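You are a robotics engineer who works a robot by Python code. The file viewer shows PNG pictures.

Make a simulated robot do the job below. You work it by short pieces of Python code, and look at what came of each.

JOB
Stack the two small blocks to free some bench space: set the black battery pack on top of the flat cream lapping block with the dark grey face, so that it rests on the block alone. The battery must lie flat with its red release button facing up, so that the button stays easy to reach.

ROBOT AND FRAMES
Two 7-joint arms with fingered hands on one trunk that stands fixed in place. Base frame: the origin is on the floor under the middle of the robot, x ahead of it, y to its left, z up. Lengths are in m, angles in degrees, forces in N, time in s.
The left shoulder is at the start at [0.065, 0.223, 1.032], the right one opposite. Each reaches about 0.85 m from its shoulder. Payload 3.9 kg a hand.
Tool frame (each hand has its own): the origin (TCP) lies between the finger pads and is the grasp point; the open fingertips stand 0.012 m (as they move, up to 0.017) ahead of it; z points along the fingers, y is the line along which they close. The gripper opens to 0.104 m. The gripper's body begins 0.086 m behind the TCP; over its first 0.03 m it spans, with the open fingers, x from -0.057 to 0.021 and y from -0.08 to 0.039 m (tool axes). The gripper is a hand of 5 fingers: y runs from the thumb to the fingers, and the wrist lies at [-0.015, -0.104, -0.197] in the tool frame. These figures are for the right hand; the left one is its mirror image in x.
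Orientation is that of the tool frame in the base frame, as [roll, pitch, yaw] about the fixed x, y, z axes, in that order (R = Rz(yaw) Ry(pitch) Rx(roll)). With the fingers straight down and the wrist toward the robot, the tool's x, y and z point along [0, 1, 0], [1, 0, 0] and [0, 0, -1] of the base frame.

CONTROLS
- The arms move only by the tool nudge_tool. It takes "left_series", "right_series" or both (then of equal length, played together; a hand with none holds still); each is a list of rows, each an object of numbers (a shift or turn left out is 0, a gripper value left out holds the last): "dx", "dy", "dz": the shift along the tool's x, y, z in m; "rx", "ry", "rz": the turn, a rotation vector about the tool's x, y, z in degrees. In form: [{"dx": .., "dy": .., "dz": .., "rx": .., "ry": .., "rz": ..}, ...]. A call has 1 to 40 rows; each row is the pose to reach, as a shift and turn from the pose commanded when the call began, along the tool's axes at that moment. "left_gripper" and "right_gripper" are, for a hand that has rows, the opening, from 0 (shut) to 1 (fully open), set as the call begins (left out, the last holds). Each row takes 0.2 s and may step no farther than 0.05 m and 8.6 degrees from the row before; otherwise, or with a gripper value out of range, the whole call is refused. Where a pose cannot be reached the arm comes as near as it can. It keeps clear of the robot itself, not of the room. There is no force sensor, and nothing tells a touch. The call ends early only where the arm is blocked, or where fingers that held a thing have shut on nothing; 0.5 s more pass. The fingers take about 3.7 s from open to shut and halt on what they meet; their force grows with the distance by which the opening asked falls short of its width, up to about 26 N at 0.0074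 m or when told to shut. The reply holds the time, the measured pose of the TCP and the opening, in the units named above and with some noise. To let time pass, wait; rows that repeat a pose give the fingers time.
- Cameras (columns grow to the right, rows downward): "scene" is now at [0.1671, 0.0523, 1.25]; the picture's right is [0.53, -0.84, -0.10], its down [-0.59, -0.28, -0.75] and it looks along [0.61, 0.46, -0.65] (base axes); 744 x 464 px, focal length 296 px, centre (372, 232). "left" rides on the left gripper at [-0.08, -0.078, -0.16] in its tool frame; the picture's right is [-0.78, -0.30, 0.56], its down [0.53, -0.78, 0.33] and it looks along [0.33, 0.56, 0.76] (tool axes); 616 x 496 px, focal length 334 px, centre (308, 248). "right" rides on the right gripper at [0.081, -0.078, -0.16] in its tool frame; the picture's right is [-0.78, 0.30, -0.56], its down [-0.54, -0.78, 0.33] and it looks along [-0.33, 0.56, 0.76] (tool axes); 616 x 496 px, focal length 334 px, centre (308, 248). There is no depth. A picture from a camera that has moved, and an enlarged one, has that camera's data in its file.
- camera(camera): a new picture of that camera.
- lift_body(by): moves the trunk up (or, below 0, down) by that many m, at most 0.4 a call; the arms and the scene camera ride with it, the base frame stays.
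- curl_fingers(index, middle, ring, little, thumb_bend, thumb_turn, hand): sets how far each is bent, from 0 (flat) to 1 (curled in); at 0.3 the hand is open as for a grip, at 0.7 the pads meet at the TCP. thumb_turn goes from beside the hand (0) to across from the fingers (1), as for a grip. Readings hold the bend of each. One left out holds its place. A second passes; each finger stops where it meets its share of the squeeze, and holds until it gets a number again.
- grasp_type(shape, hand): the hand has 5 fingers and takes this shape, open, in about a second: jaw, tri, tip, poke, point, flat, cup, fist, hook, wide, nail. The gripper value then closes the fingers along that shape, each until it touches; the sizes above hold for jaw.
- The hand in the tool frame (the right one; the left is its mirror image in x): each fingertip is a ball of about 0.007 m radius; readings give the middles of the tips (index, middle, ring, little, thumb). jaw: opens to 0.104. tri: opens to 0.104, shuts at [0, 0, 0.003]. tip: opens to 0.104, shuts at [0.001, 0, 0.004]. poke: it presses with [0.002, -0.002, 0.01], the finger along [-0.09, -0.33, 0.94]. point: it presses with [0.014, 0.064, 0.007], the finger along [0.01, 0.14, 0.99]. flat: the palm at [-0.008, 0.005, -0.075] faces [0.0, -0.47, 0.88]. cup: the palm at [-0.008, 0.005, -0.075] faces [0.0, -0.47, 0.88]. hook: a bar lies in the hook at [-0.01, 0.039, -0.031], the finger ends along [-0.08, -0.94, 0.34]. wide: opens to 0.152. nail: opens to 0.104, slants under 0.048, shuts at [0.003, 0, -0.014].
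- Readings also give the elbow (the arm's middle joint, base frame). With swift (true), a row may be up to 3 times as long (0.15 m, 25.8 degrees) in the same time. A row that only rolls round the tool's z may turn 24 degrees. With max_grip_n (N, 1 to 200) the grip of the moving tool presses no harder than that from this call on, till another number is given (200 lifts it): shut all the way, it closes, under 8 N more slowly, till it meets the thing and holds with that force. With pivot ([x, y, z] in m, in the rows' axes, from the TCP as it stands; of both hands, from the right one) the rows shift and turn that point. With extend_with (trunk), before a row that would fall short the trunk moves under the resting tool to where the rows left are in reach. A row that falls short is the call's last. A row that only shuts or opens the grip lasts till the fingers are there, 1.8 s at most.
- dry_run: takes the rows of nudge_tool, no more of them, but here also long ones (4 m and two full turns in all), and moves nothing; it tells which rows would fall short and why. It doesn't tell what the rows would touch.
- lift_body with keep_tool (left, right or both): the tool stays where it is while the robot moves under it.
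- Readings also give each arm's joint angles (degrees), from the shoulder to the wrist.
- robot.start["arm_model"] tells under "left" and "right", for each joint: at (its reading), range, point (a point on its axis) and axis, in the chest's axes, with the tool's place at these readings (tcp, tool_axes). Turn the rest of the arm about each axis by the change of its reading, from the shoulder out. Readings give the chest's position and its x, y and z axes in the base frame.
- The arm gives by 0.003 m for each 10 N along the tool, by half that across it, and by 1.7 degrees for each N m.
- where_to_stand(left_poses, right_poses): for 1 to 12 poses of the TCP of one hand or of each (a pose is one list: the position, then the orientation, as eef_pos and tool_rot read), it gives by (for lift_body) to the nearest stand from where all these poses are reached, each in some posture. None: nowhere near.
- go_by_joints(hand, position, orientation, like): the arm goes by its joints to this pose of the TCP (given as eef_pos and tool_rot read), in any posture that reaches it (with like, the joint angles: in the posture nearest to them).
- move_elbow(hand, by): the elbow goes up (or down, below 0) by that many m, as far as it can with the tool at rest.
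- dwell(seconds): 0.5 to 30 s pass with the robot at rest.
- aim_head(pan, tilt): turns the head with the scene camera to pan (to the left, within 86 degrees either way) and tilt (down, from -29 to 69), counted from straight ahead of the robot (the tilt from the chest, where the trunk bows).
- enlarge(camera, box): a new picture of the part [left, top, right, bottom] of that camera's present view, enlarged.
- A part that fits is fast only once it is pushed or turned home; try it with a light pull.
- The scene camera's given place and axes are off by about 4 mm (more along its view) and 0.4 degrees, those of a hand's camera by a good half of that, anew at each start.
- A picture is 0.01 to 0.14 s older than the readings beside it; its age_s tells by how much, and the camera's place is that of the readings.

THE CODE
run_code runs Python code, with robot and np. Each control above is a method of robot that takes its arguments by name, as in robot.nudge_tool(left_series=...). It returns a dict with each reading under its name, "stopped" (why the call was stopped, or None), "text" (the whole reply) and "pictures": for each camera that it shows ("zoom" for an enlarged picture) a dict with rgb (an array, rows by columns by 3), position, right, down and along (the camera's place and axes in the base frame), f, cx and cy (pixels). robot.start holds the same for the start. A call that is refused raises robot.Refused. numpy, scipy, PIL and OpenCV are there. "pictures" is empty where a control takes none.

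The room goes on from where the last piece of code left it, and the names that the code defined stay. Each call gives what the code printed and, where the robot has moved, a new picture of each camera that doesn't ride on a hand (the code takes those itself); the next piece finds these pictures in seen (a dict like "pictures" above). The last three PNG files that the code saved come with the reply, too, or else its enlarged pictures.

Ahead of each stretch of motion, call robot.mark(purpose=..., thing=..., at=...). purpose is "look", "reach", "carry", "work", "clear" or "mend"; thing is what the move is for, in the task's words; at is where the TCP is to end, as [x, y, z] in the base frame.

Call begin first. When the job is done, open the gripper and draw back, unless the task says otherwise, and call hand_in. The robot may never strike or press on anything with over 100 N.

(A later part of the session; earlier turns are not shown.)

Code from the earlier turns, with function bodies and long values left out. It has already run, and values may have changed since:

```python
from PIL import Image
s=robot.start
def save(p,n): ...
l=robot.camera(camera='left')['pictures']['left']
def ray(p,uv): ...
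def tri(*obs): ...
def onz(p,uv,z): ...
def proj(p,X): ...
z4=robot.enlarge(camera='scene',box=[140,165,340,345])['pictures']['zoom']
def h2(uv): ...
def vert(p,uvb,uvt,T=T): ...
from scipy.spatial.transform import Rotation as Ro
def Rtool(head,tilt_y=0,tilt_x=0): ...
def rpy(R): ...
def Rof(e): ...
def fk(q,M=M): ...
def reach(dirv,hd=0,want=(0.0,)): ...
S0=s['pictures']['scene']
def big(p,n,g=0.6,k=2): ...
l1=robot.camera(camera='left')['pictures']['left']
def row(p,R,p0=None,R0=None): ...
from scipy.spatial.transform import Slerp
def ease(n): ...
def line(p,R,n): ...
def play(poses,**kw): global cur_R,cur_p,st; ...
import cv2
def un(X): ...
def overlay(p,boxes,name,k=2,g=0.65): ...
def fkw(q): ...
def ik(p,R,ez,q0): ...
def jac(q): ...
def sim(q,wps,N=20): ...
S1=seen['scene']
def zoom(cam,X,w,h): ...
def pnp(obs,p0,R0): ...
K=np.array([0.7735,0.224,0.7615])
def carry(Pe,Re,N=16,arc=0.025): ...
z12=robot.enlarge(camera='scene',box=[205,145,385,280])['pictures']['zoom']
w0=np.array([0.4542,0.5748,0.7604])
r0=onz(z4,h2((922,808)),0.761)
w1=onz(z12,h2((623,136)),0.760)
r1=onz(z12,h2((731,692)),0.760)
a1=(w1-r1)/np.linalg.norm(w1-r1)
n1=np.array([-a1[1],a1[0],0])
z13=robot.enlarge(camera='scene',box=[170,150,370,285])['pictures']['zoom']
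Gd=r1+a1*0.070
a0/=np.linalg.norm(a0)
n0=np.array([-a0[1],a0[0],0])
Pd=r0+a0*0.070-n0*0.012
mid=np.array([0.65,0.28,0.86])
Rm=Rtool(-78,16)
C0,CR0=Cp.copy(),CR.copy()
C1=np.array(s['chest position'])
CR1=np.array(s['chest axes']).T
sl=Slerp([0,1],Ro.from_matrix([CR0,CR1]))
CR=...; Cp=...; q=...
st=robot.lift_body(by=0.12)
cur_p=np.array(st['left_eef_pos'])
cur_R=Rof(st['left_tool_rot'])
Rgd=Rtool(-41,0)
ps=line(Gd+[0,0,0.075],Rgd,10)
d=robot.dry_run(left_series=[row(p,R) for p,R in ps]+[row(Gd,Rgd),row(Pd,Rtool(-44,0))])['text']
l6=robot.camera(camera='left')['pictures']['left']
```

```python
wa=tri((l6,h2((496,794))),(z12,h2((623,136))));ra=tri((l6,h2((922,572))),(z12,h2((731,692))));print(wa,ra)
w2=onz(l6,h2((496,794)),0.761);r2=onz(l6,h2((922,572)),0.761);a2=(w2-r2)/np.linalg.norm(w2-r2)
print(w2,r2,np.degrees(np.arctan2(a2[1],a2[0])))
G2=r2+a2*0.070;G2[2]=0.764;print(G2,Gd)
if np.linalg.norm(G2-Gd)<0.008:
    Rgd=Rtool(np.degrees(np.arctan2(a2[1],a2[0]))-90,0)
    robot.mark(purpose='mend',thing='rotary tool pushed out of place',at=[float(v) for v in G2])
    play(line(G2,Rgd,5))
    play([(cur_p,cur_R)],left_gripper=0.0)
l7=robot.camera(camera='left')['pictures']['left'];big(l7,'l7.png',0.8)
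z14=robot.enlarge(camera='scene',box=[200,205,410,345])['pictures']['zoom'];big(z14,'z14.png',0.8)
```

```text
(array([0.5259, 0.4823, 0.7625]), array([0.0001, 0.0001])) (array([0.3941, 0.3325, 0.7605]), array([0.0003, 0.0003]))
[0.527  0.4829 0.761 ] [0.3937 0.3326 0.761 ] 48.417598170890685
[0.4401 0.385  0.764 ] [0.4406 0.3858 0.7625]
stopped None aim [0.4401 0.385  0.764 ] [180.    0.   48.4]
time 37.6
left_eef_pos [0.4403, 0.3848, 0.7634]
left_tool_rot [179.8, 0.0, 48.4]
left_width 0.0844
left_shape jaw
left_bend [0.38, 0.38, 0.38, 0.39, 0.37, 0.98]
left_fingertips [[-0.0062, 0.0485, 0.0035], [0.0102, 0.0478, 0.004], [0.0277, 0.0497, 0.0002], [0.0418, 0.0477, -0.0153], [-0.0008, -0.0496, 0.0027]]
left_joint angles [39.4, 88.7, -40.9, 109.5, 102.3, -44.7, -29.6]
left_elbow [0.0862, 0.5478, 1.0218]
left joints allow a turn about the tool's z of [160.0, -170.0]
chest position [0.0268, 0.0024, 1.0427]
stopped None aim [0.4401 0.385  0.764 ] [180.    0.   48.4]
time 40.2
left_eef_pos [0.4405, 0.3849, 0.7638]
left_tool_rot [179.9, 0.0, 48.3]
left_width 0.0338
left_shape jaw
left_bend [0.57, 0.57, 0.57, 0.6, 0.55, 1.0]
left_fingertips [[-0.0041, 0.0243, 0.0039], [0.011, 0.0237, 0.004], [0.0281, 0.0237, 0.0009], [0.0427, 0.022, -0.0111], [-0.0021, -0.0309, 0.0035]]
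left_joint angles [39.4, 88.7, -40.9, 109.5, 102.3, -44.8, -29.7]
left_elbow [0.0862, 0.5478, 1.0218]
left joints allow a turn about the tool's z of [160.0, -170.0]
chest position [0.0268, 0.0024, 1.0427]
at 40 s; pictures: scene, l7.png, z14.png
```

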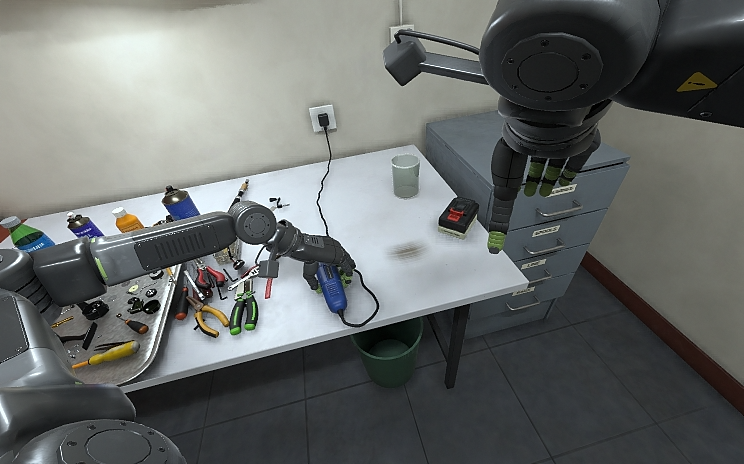

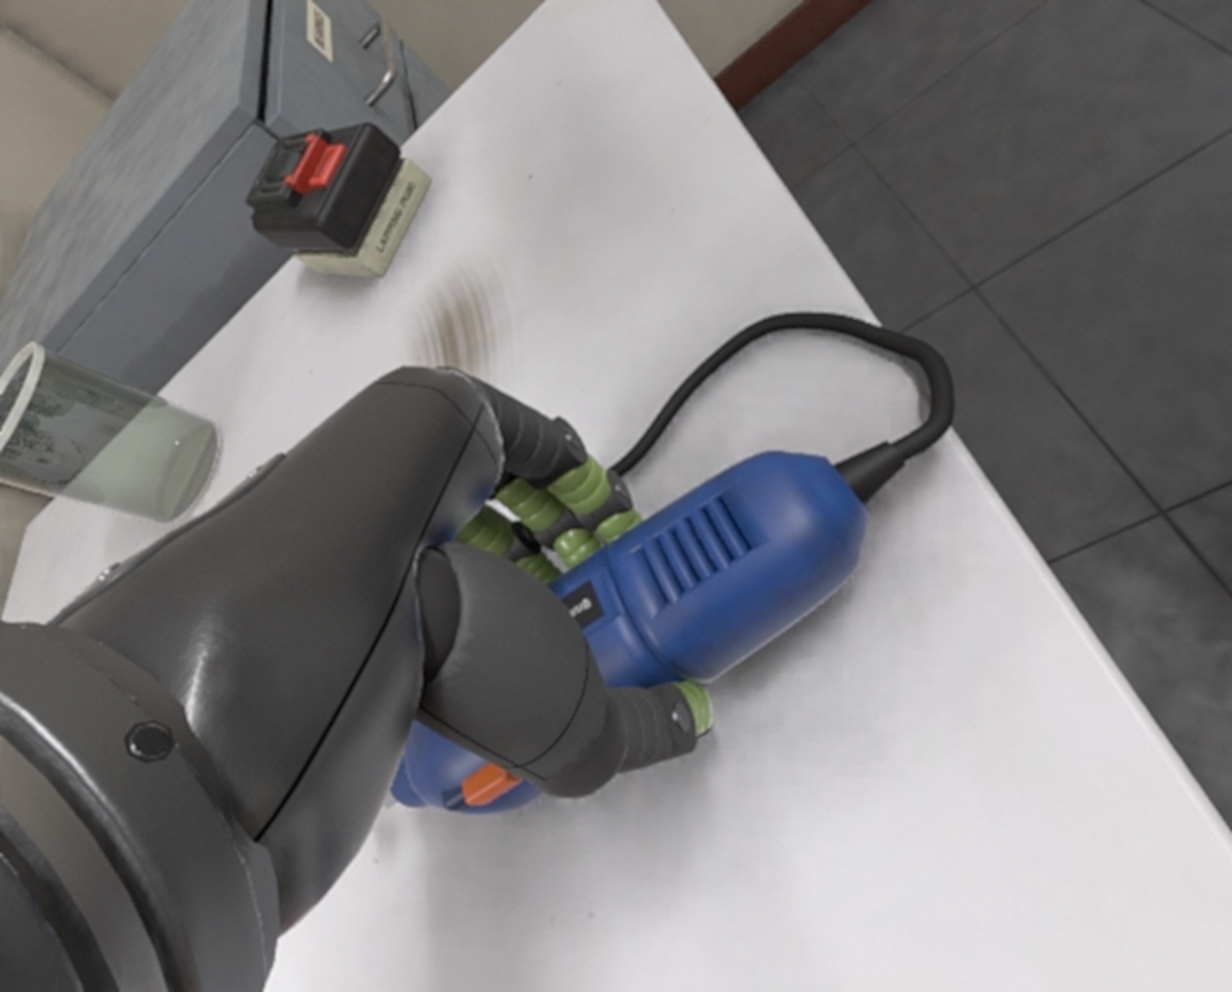

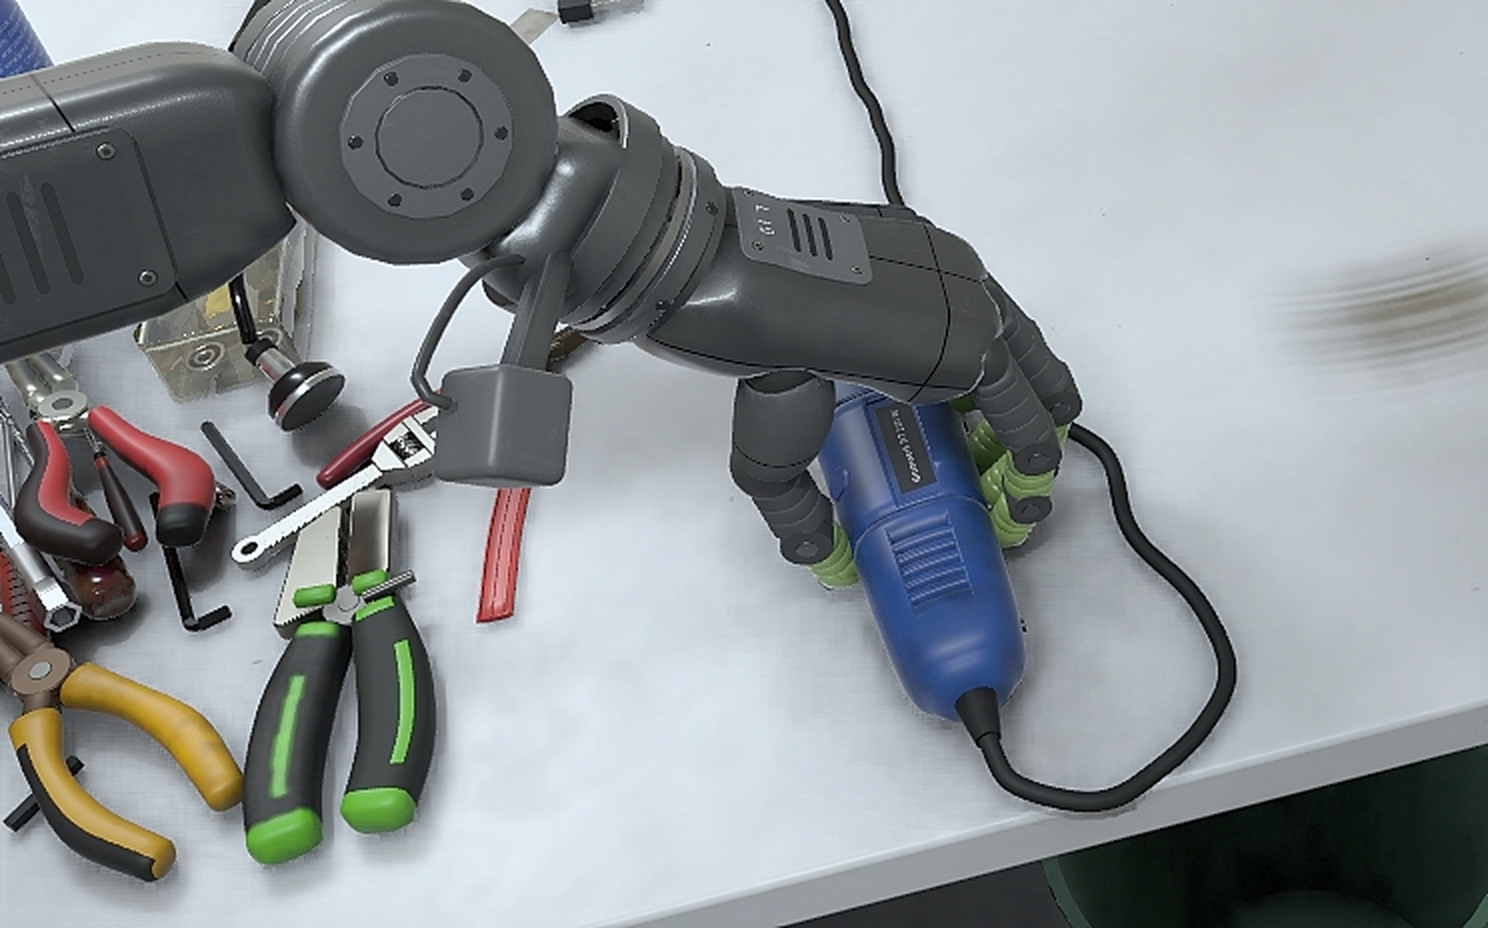

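```python
P2=r0+a0*0.070-n0*0.014;P2[2]=0.7645
R2=Rtool(-46,0);sl=Slerp([0,1],Ro.from_matrix([cur_R,R2]))
prof=[(0,0.005),(0.03,0.012),(0.13,0.017),(0.3,0.02),(0.5,0.02),(0.7,0.02),(0.87,0.017),(0.97,0.011),(1,0.005),(1,0.0)]
ps=[(cur_p+(P2-cur_p)*t+np.array([0,0,h]),sl(t).as_matrix()) for t,h in prof]
robot.mark(purpose='mend',thing='rotary tool back to its place',at=[float(v) for v in P2])
play(ps)
l8=robot.camera(camera='left')['pictures']['left'];big(l8,'l8.png',0.8)
z15=robot.enlarge(camera='scene',box=[170,215,380,355])['pictures']['zoom'];big(z15,'z15.png',0.8)
```

```text
stopped None aim [0.3724 0.4711 0.7645] [180.   0.  44.]
time 42.6
left_eef_pos [0.3738, 0.4712, 0.7651]
left_tool_rot [179.9, -0.4, 44.3]
left_width 0.0328
left_shape jaw
left_bend [0.57, 0.57, 0.57, 0.62, 0.55, 1.0]
left_fingertips [[-0.0041, 0.0243, 0.0039], [0.011, 0.0237, 0.004], [0.0286, 0.0242, -0.0001], [0.0431, 0.02, -0.0131], [-0.0007, -0.0308, 0.0031]]
left_joint angles [45.6, 104.3, -59.3, 104.8, 133.6, -41.8, -66.7]
left_elbow [0.0326, 0.5446, 1.092]
left joints allow a turn about the tool's z of [150.0, -70.0]
chest position [0.0257, 0.0041, 1.0432]
at 43 s; pictures: scene, l8.png, z15.png
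```

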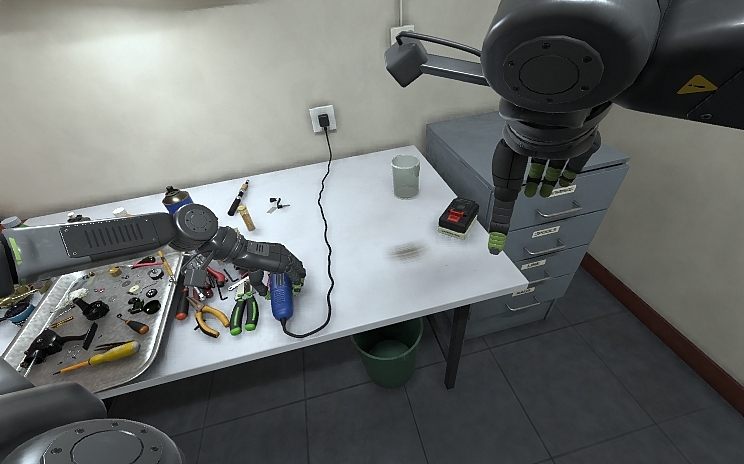

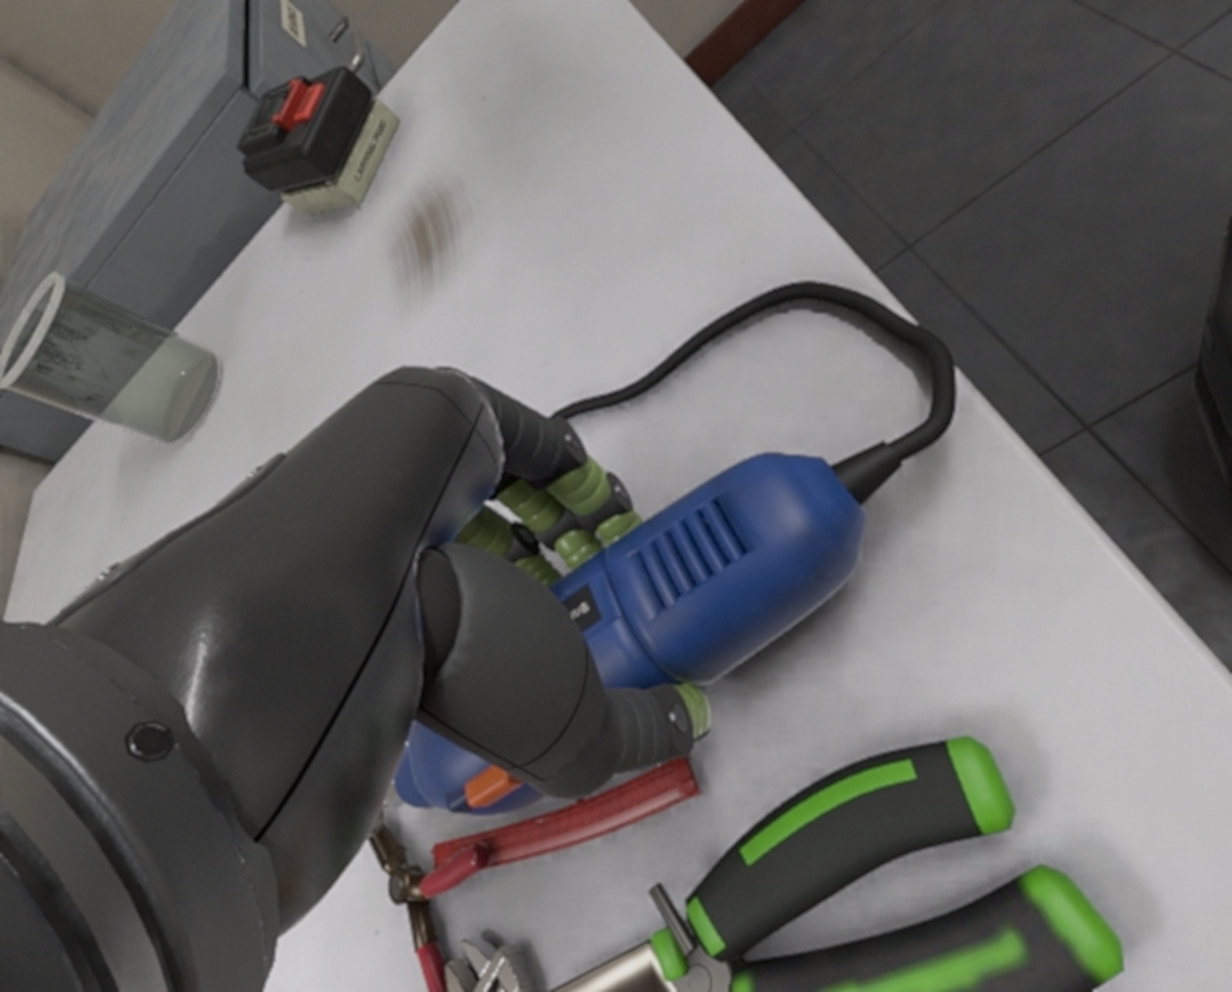

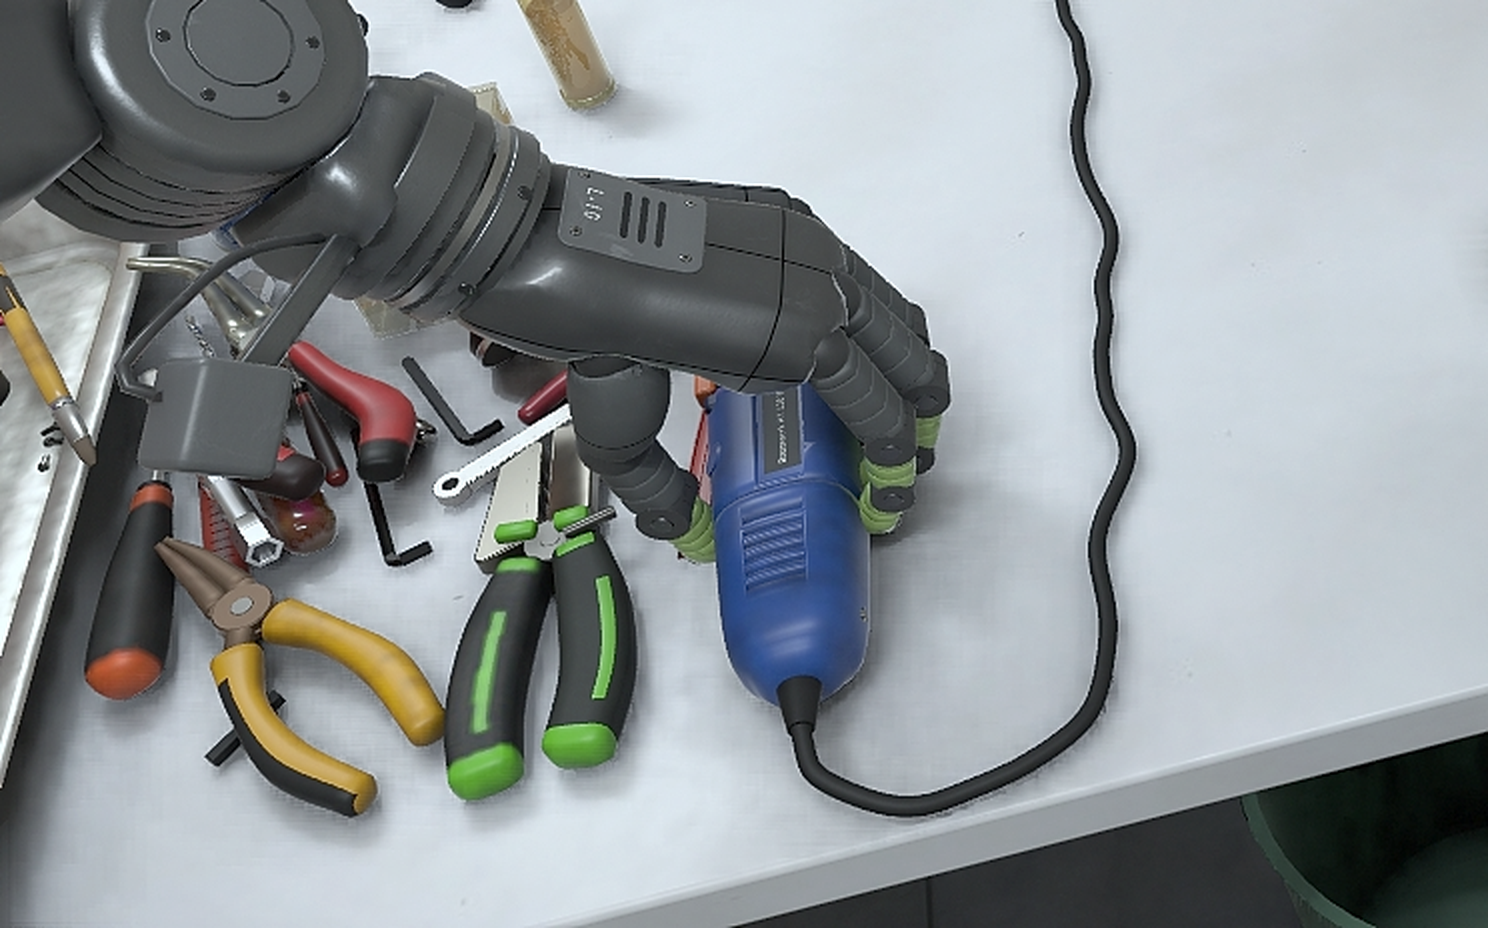

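```python
E=np.array([0.42,0.43,1.0])
robot.mark(purpose='clear',thing='rotary tool',at=[float(v) for v in E])
play([(cur_p+[0,0,-0.0012],cur_R)]*7,left_gripper=0.7)
ft=np.array(st['left_fingertips'])
if ft[4,1]<-0.037 and ft[:3,1].min()>0.033:
    ps=[(cur_p+(E-cur_p)*np.array([t**3,t**3,t]),cur_R) for t in ease(9)]
    play(ps,left_gripper=1.0)
z16=robot.enlarge(camera='scene',box=[140,165,340,345])['pictures']['zoom'];big(z16,'z16.png',1.0)
```

```text
stopped None aim [0.3724 0.4711 0.7633] [180.   0.  44.]
time 44.0
left_eef_pos [0.3736, 0.4706, 0.7631]
left_tool_rot [180.0, -0.3, 44.3]
left_width 0.0749
left_shape jaw
left_bend [0.42, 0.42, 0.42, 0.43, 0.41, 0.99]
left_fingertips [[-0.0062, 0.0434, 0.0049], [0.011, 0.0448, 0.0042], [0.0278, 0.0436, -0.0002], [0.0417, 0.0436, -0.0128], [0.0005, -0.0452, 0.0031]]
left_joint angles [45.5, 104.1, -59.6, 104.6, 133.6, -41.6, -67.0]
left_elbow [0.0357, 0.5436, 1.0921]
left joints allow a turn about the tool's z of [150.0, -70.0]
chest position [0.0258, 0.0041, 1.0431]
stopped None aim [0.42 0.43 1.  ] [180.   0.  44.]
time 46.3
left_eef_pos [0.4201, 0.4293, 0.9995]
left_tool_rot [-179.9, -0.3, 44.3]
left_width 0.0953
left_shape jaw
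left_bend [0.31, 0.3, 0.3, 0.3, 0.35, 0.97]
left_fingertips [[-0.0065, 0.0594, 0.0031], [0.0116, 0.0589, 0.003], [0.0275, 0.061, 0.0012], [0.0434, 0.0574, -0.0187], [0.0007, -0.059, 0.0007]]
left_joint angles [23.9, 105.4, 2.6, 98.4, 129.3, -73.2, -37.5]
left_elbow [0.0588, 0.5395, 1.1238]
left joints allow a turn about the tool's z of [130.0, -210.0]
chest position [0.0259, 0.0037, 1.0431]
at 46 s; pictures: scene, z16.png
```

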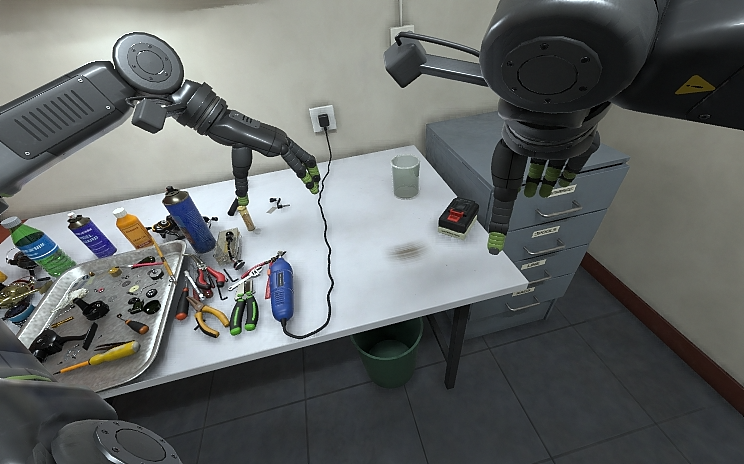

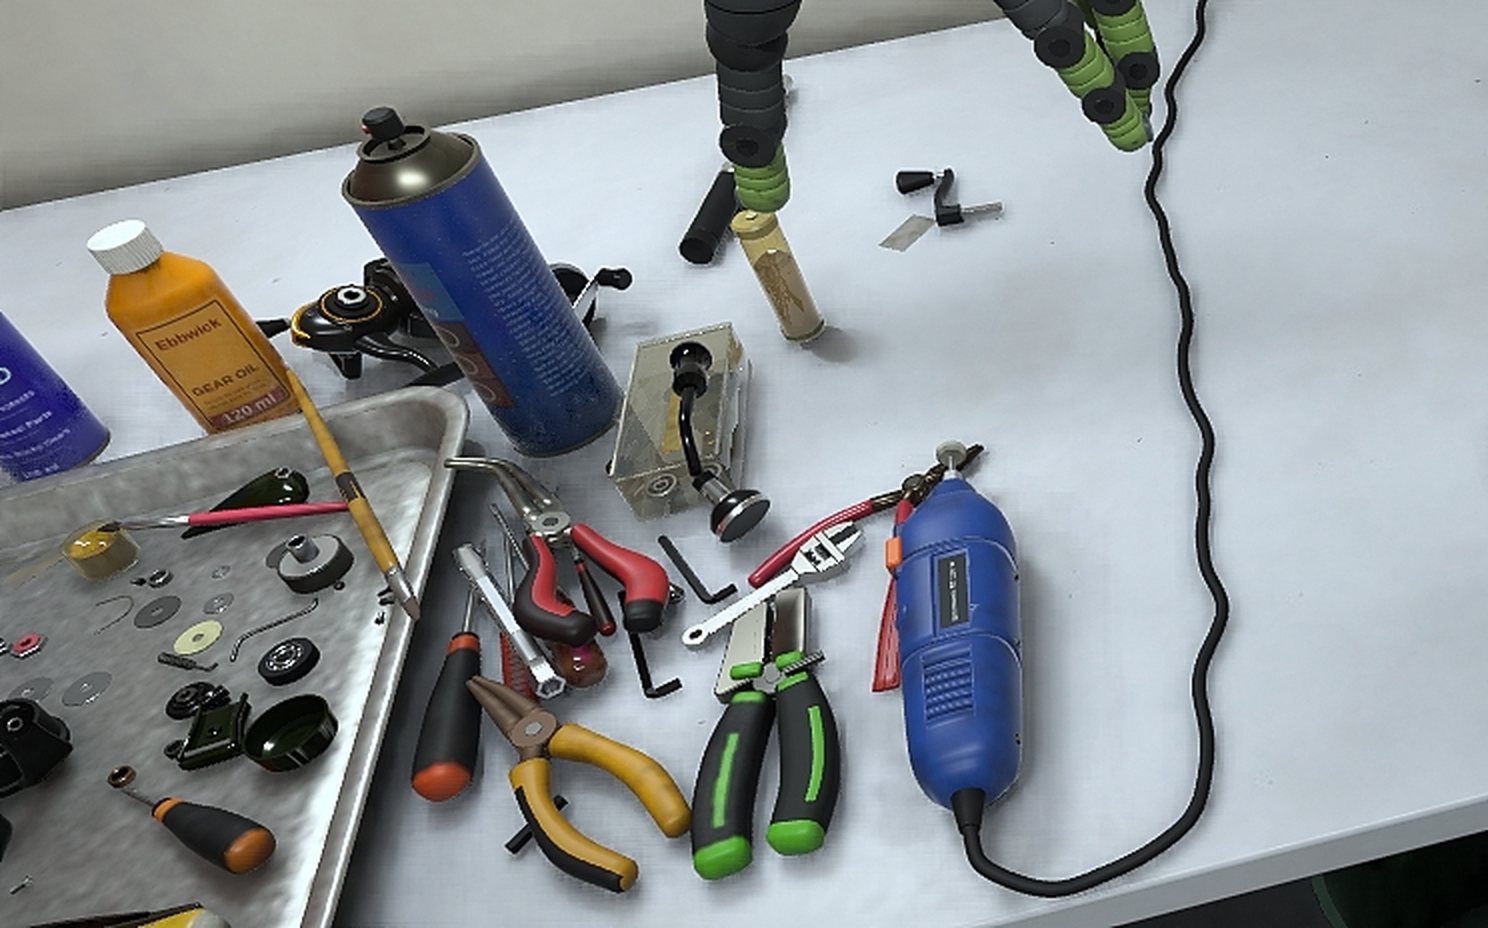

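```python
w3=onz(z16,h2((951,452)),0.761);r3=onz(z16,h2((968,800)),0.761)
w00=onz(z4,h2((927,450)),0.761)
print('tool offset',w3-w00,r3-r0,np.degrees(np.arctan2(*(w3-r3)[1::-1])))
z17=robot.enlarge(camera='scene',box=[415,185,500,255])['pictures']['zoom']
zl9=zoom('left',K+[0,0,0.01],55,44)
Image.fromarray(np.hstack([z17['rgb'],zl9['rgb'][16:480]])).save('stack.png')
S3=robot.camera(camera='scene')['pictures']['scene']
Q=np.array([[0.1,0.7,0.74],[0.65,0.05,0.74],[1.1,0.55,0.74],[0.4,1.2,0.74]])
H=cv2.getPerspectiveTransform(proj(S3,Q).astype('float32').copy(),proj(S0,Q).astype('float32').copy())
W=cv2.warpPerspective(S3['rgb'],H,(744,464))
Image.fromarray(np.vstack([S0['rgb'][140:410,0:540],W[140:410,0:540]])).resize((1350,1350),Image.LANCZOS).save('cmp.png')
```

```text
tool offset [ 0.008  -0.0062  0.    ] [ 0.0129 -0.01    0.    ] 47.67451285551918
at 49 s; pictures: stack.png, cmp.png
```

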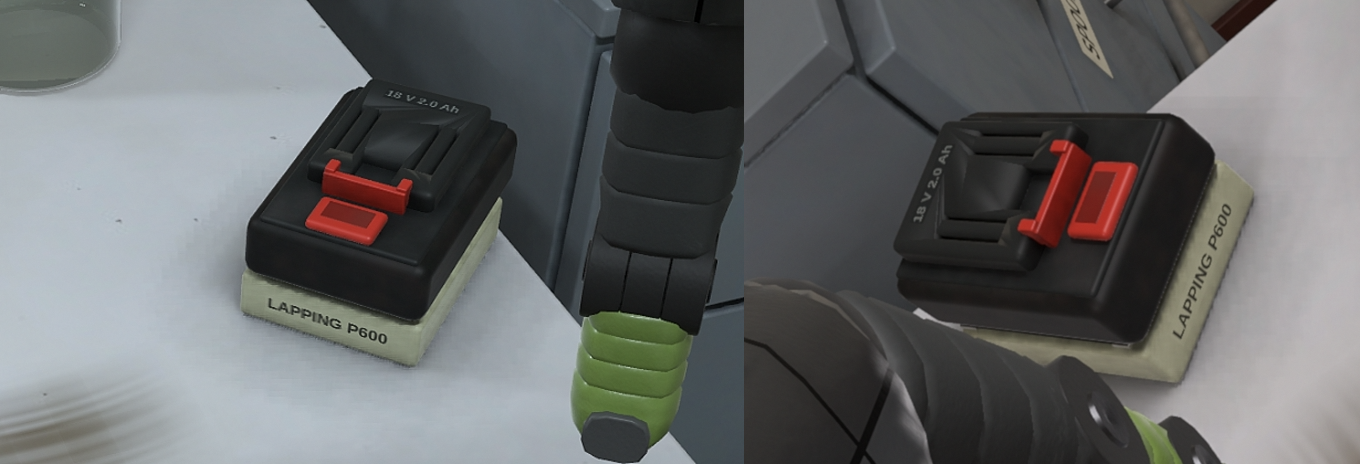

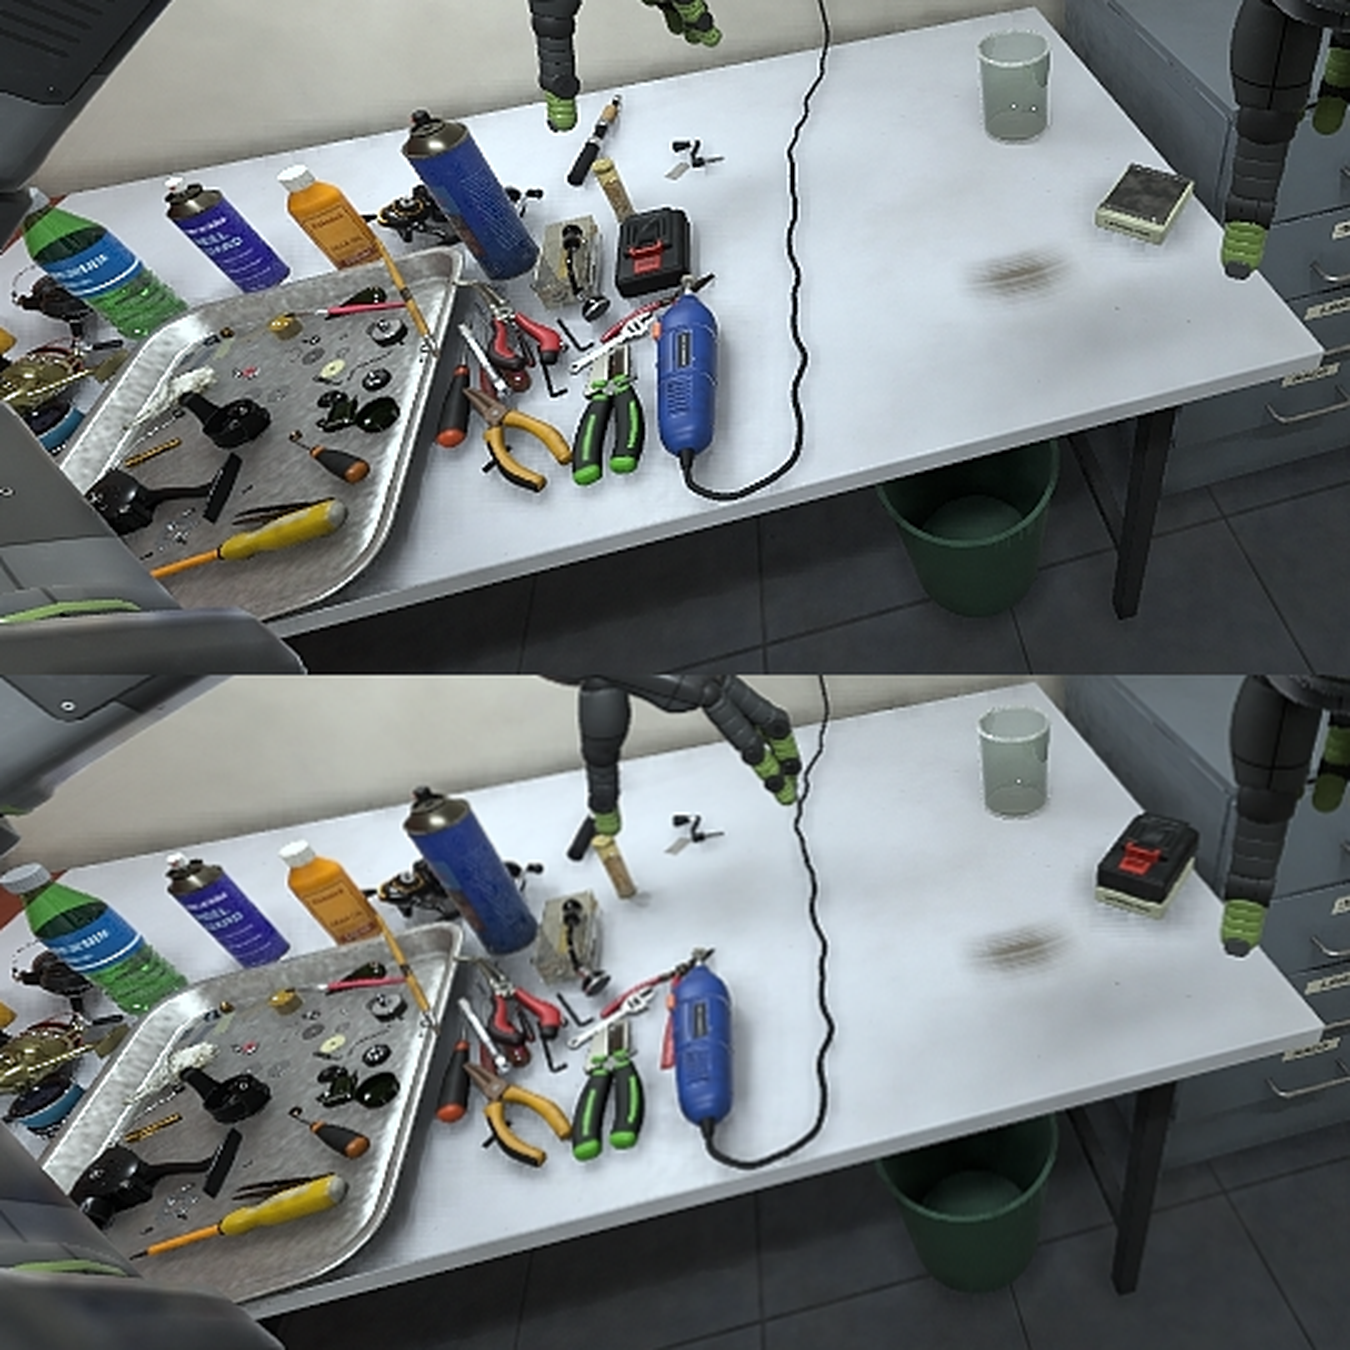

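Request:
hand_in()

```text
Handed in.
```

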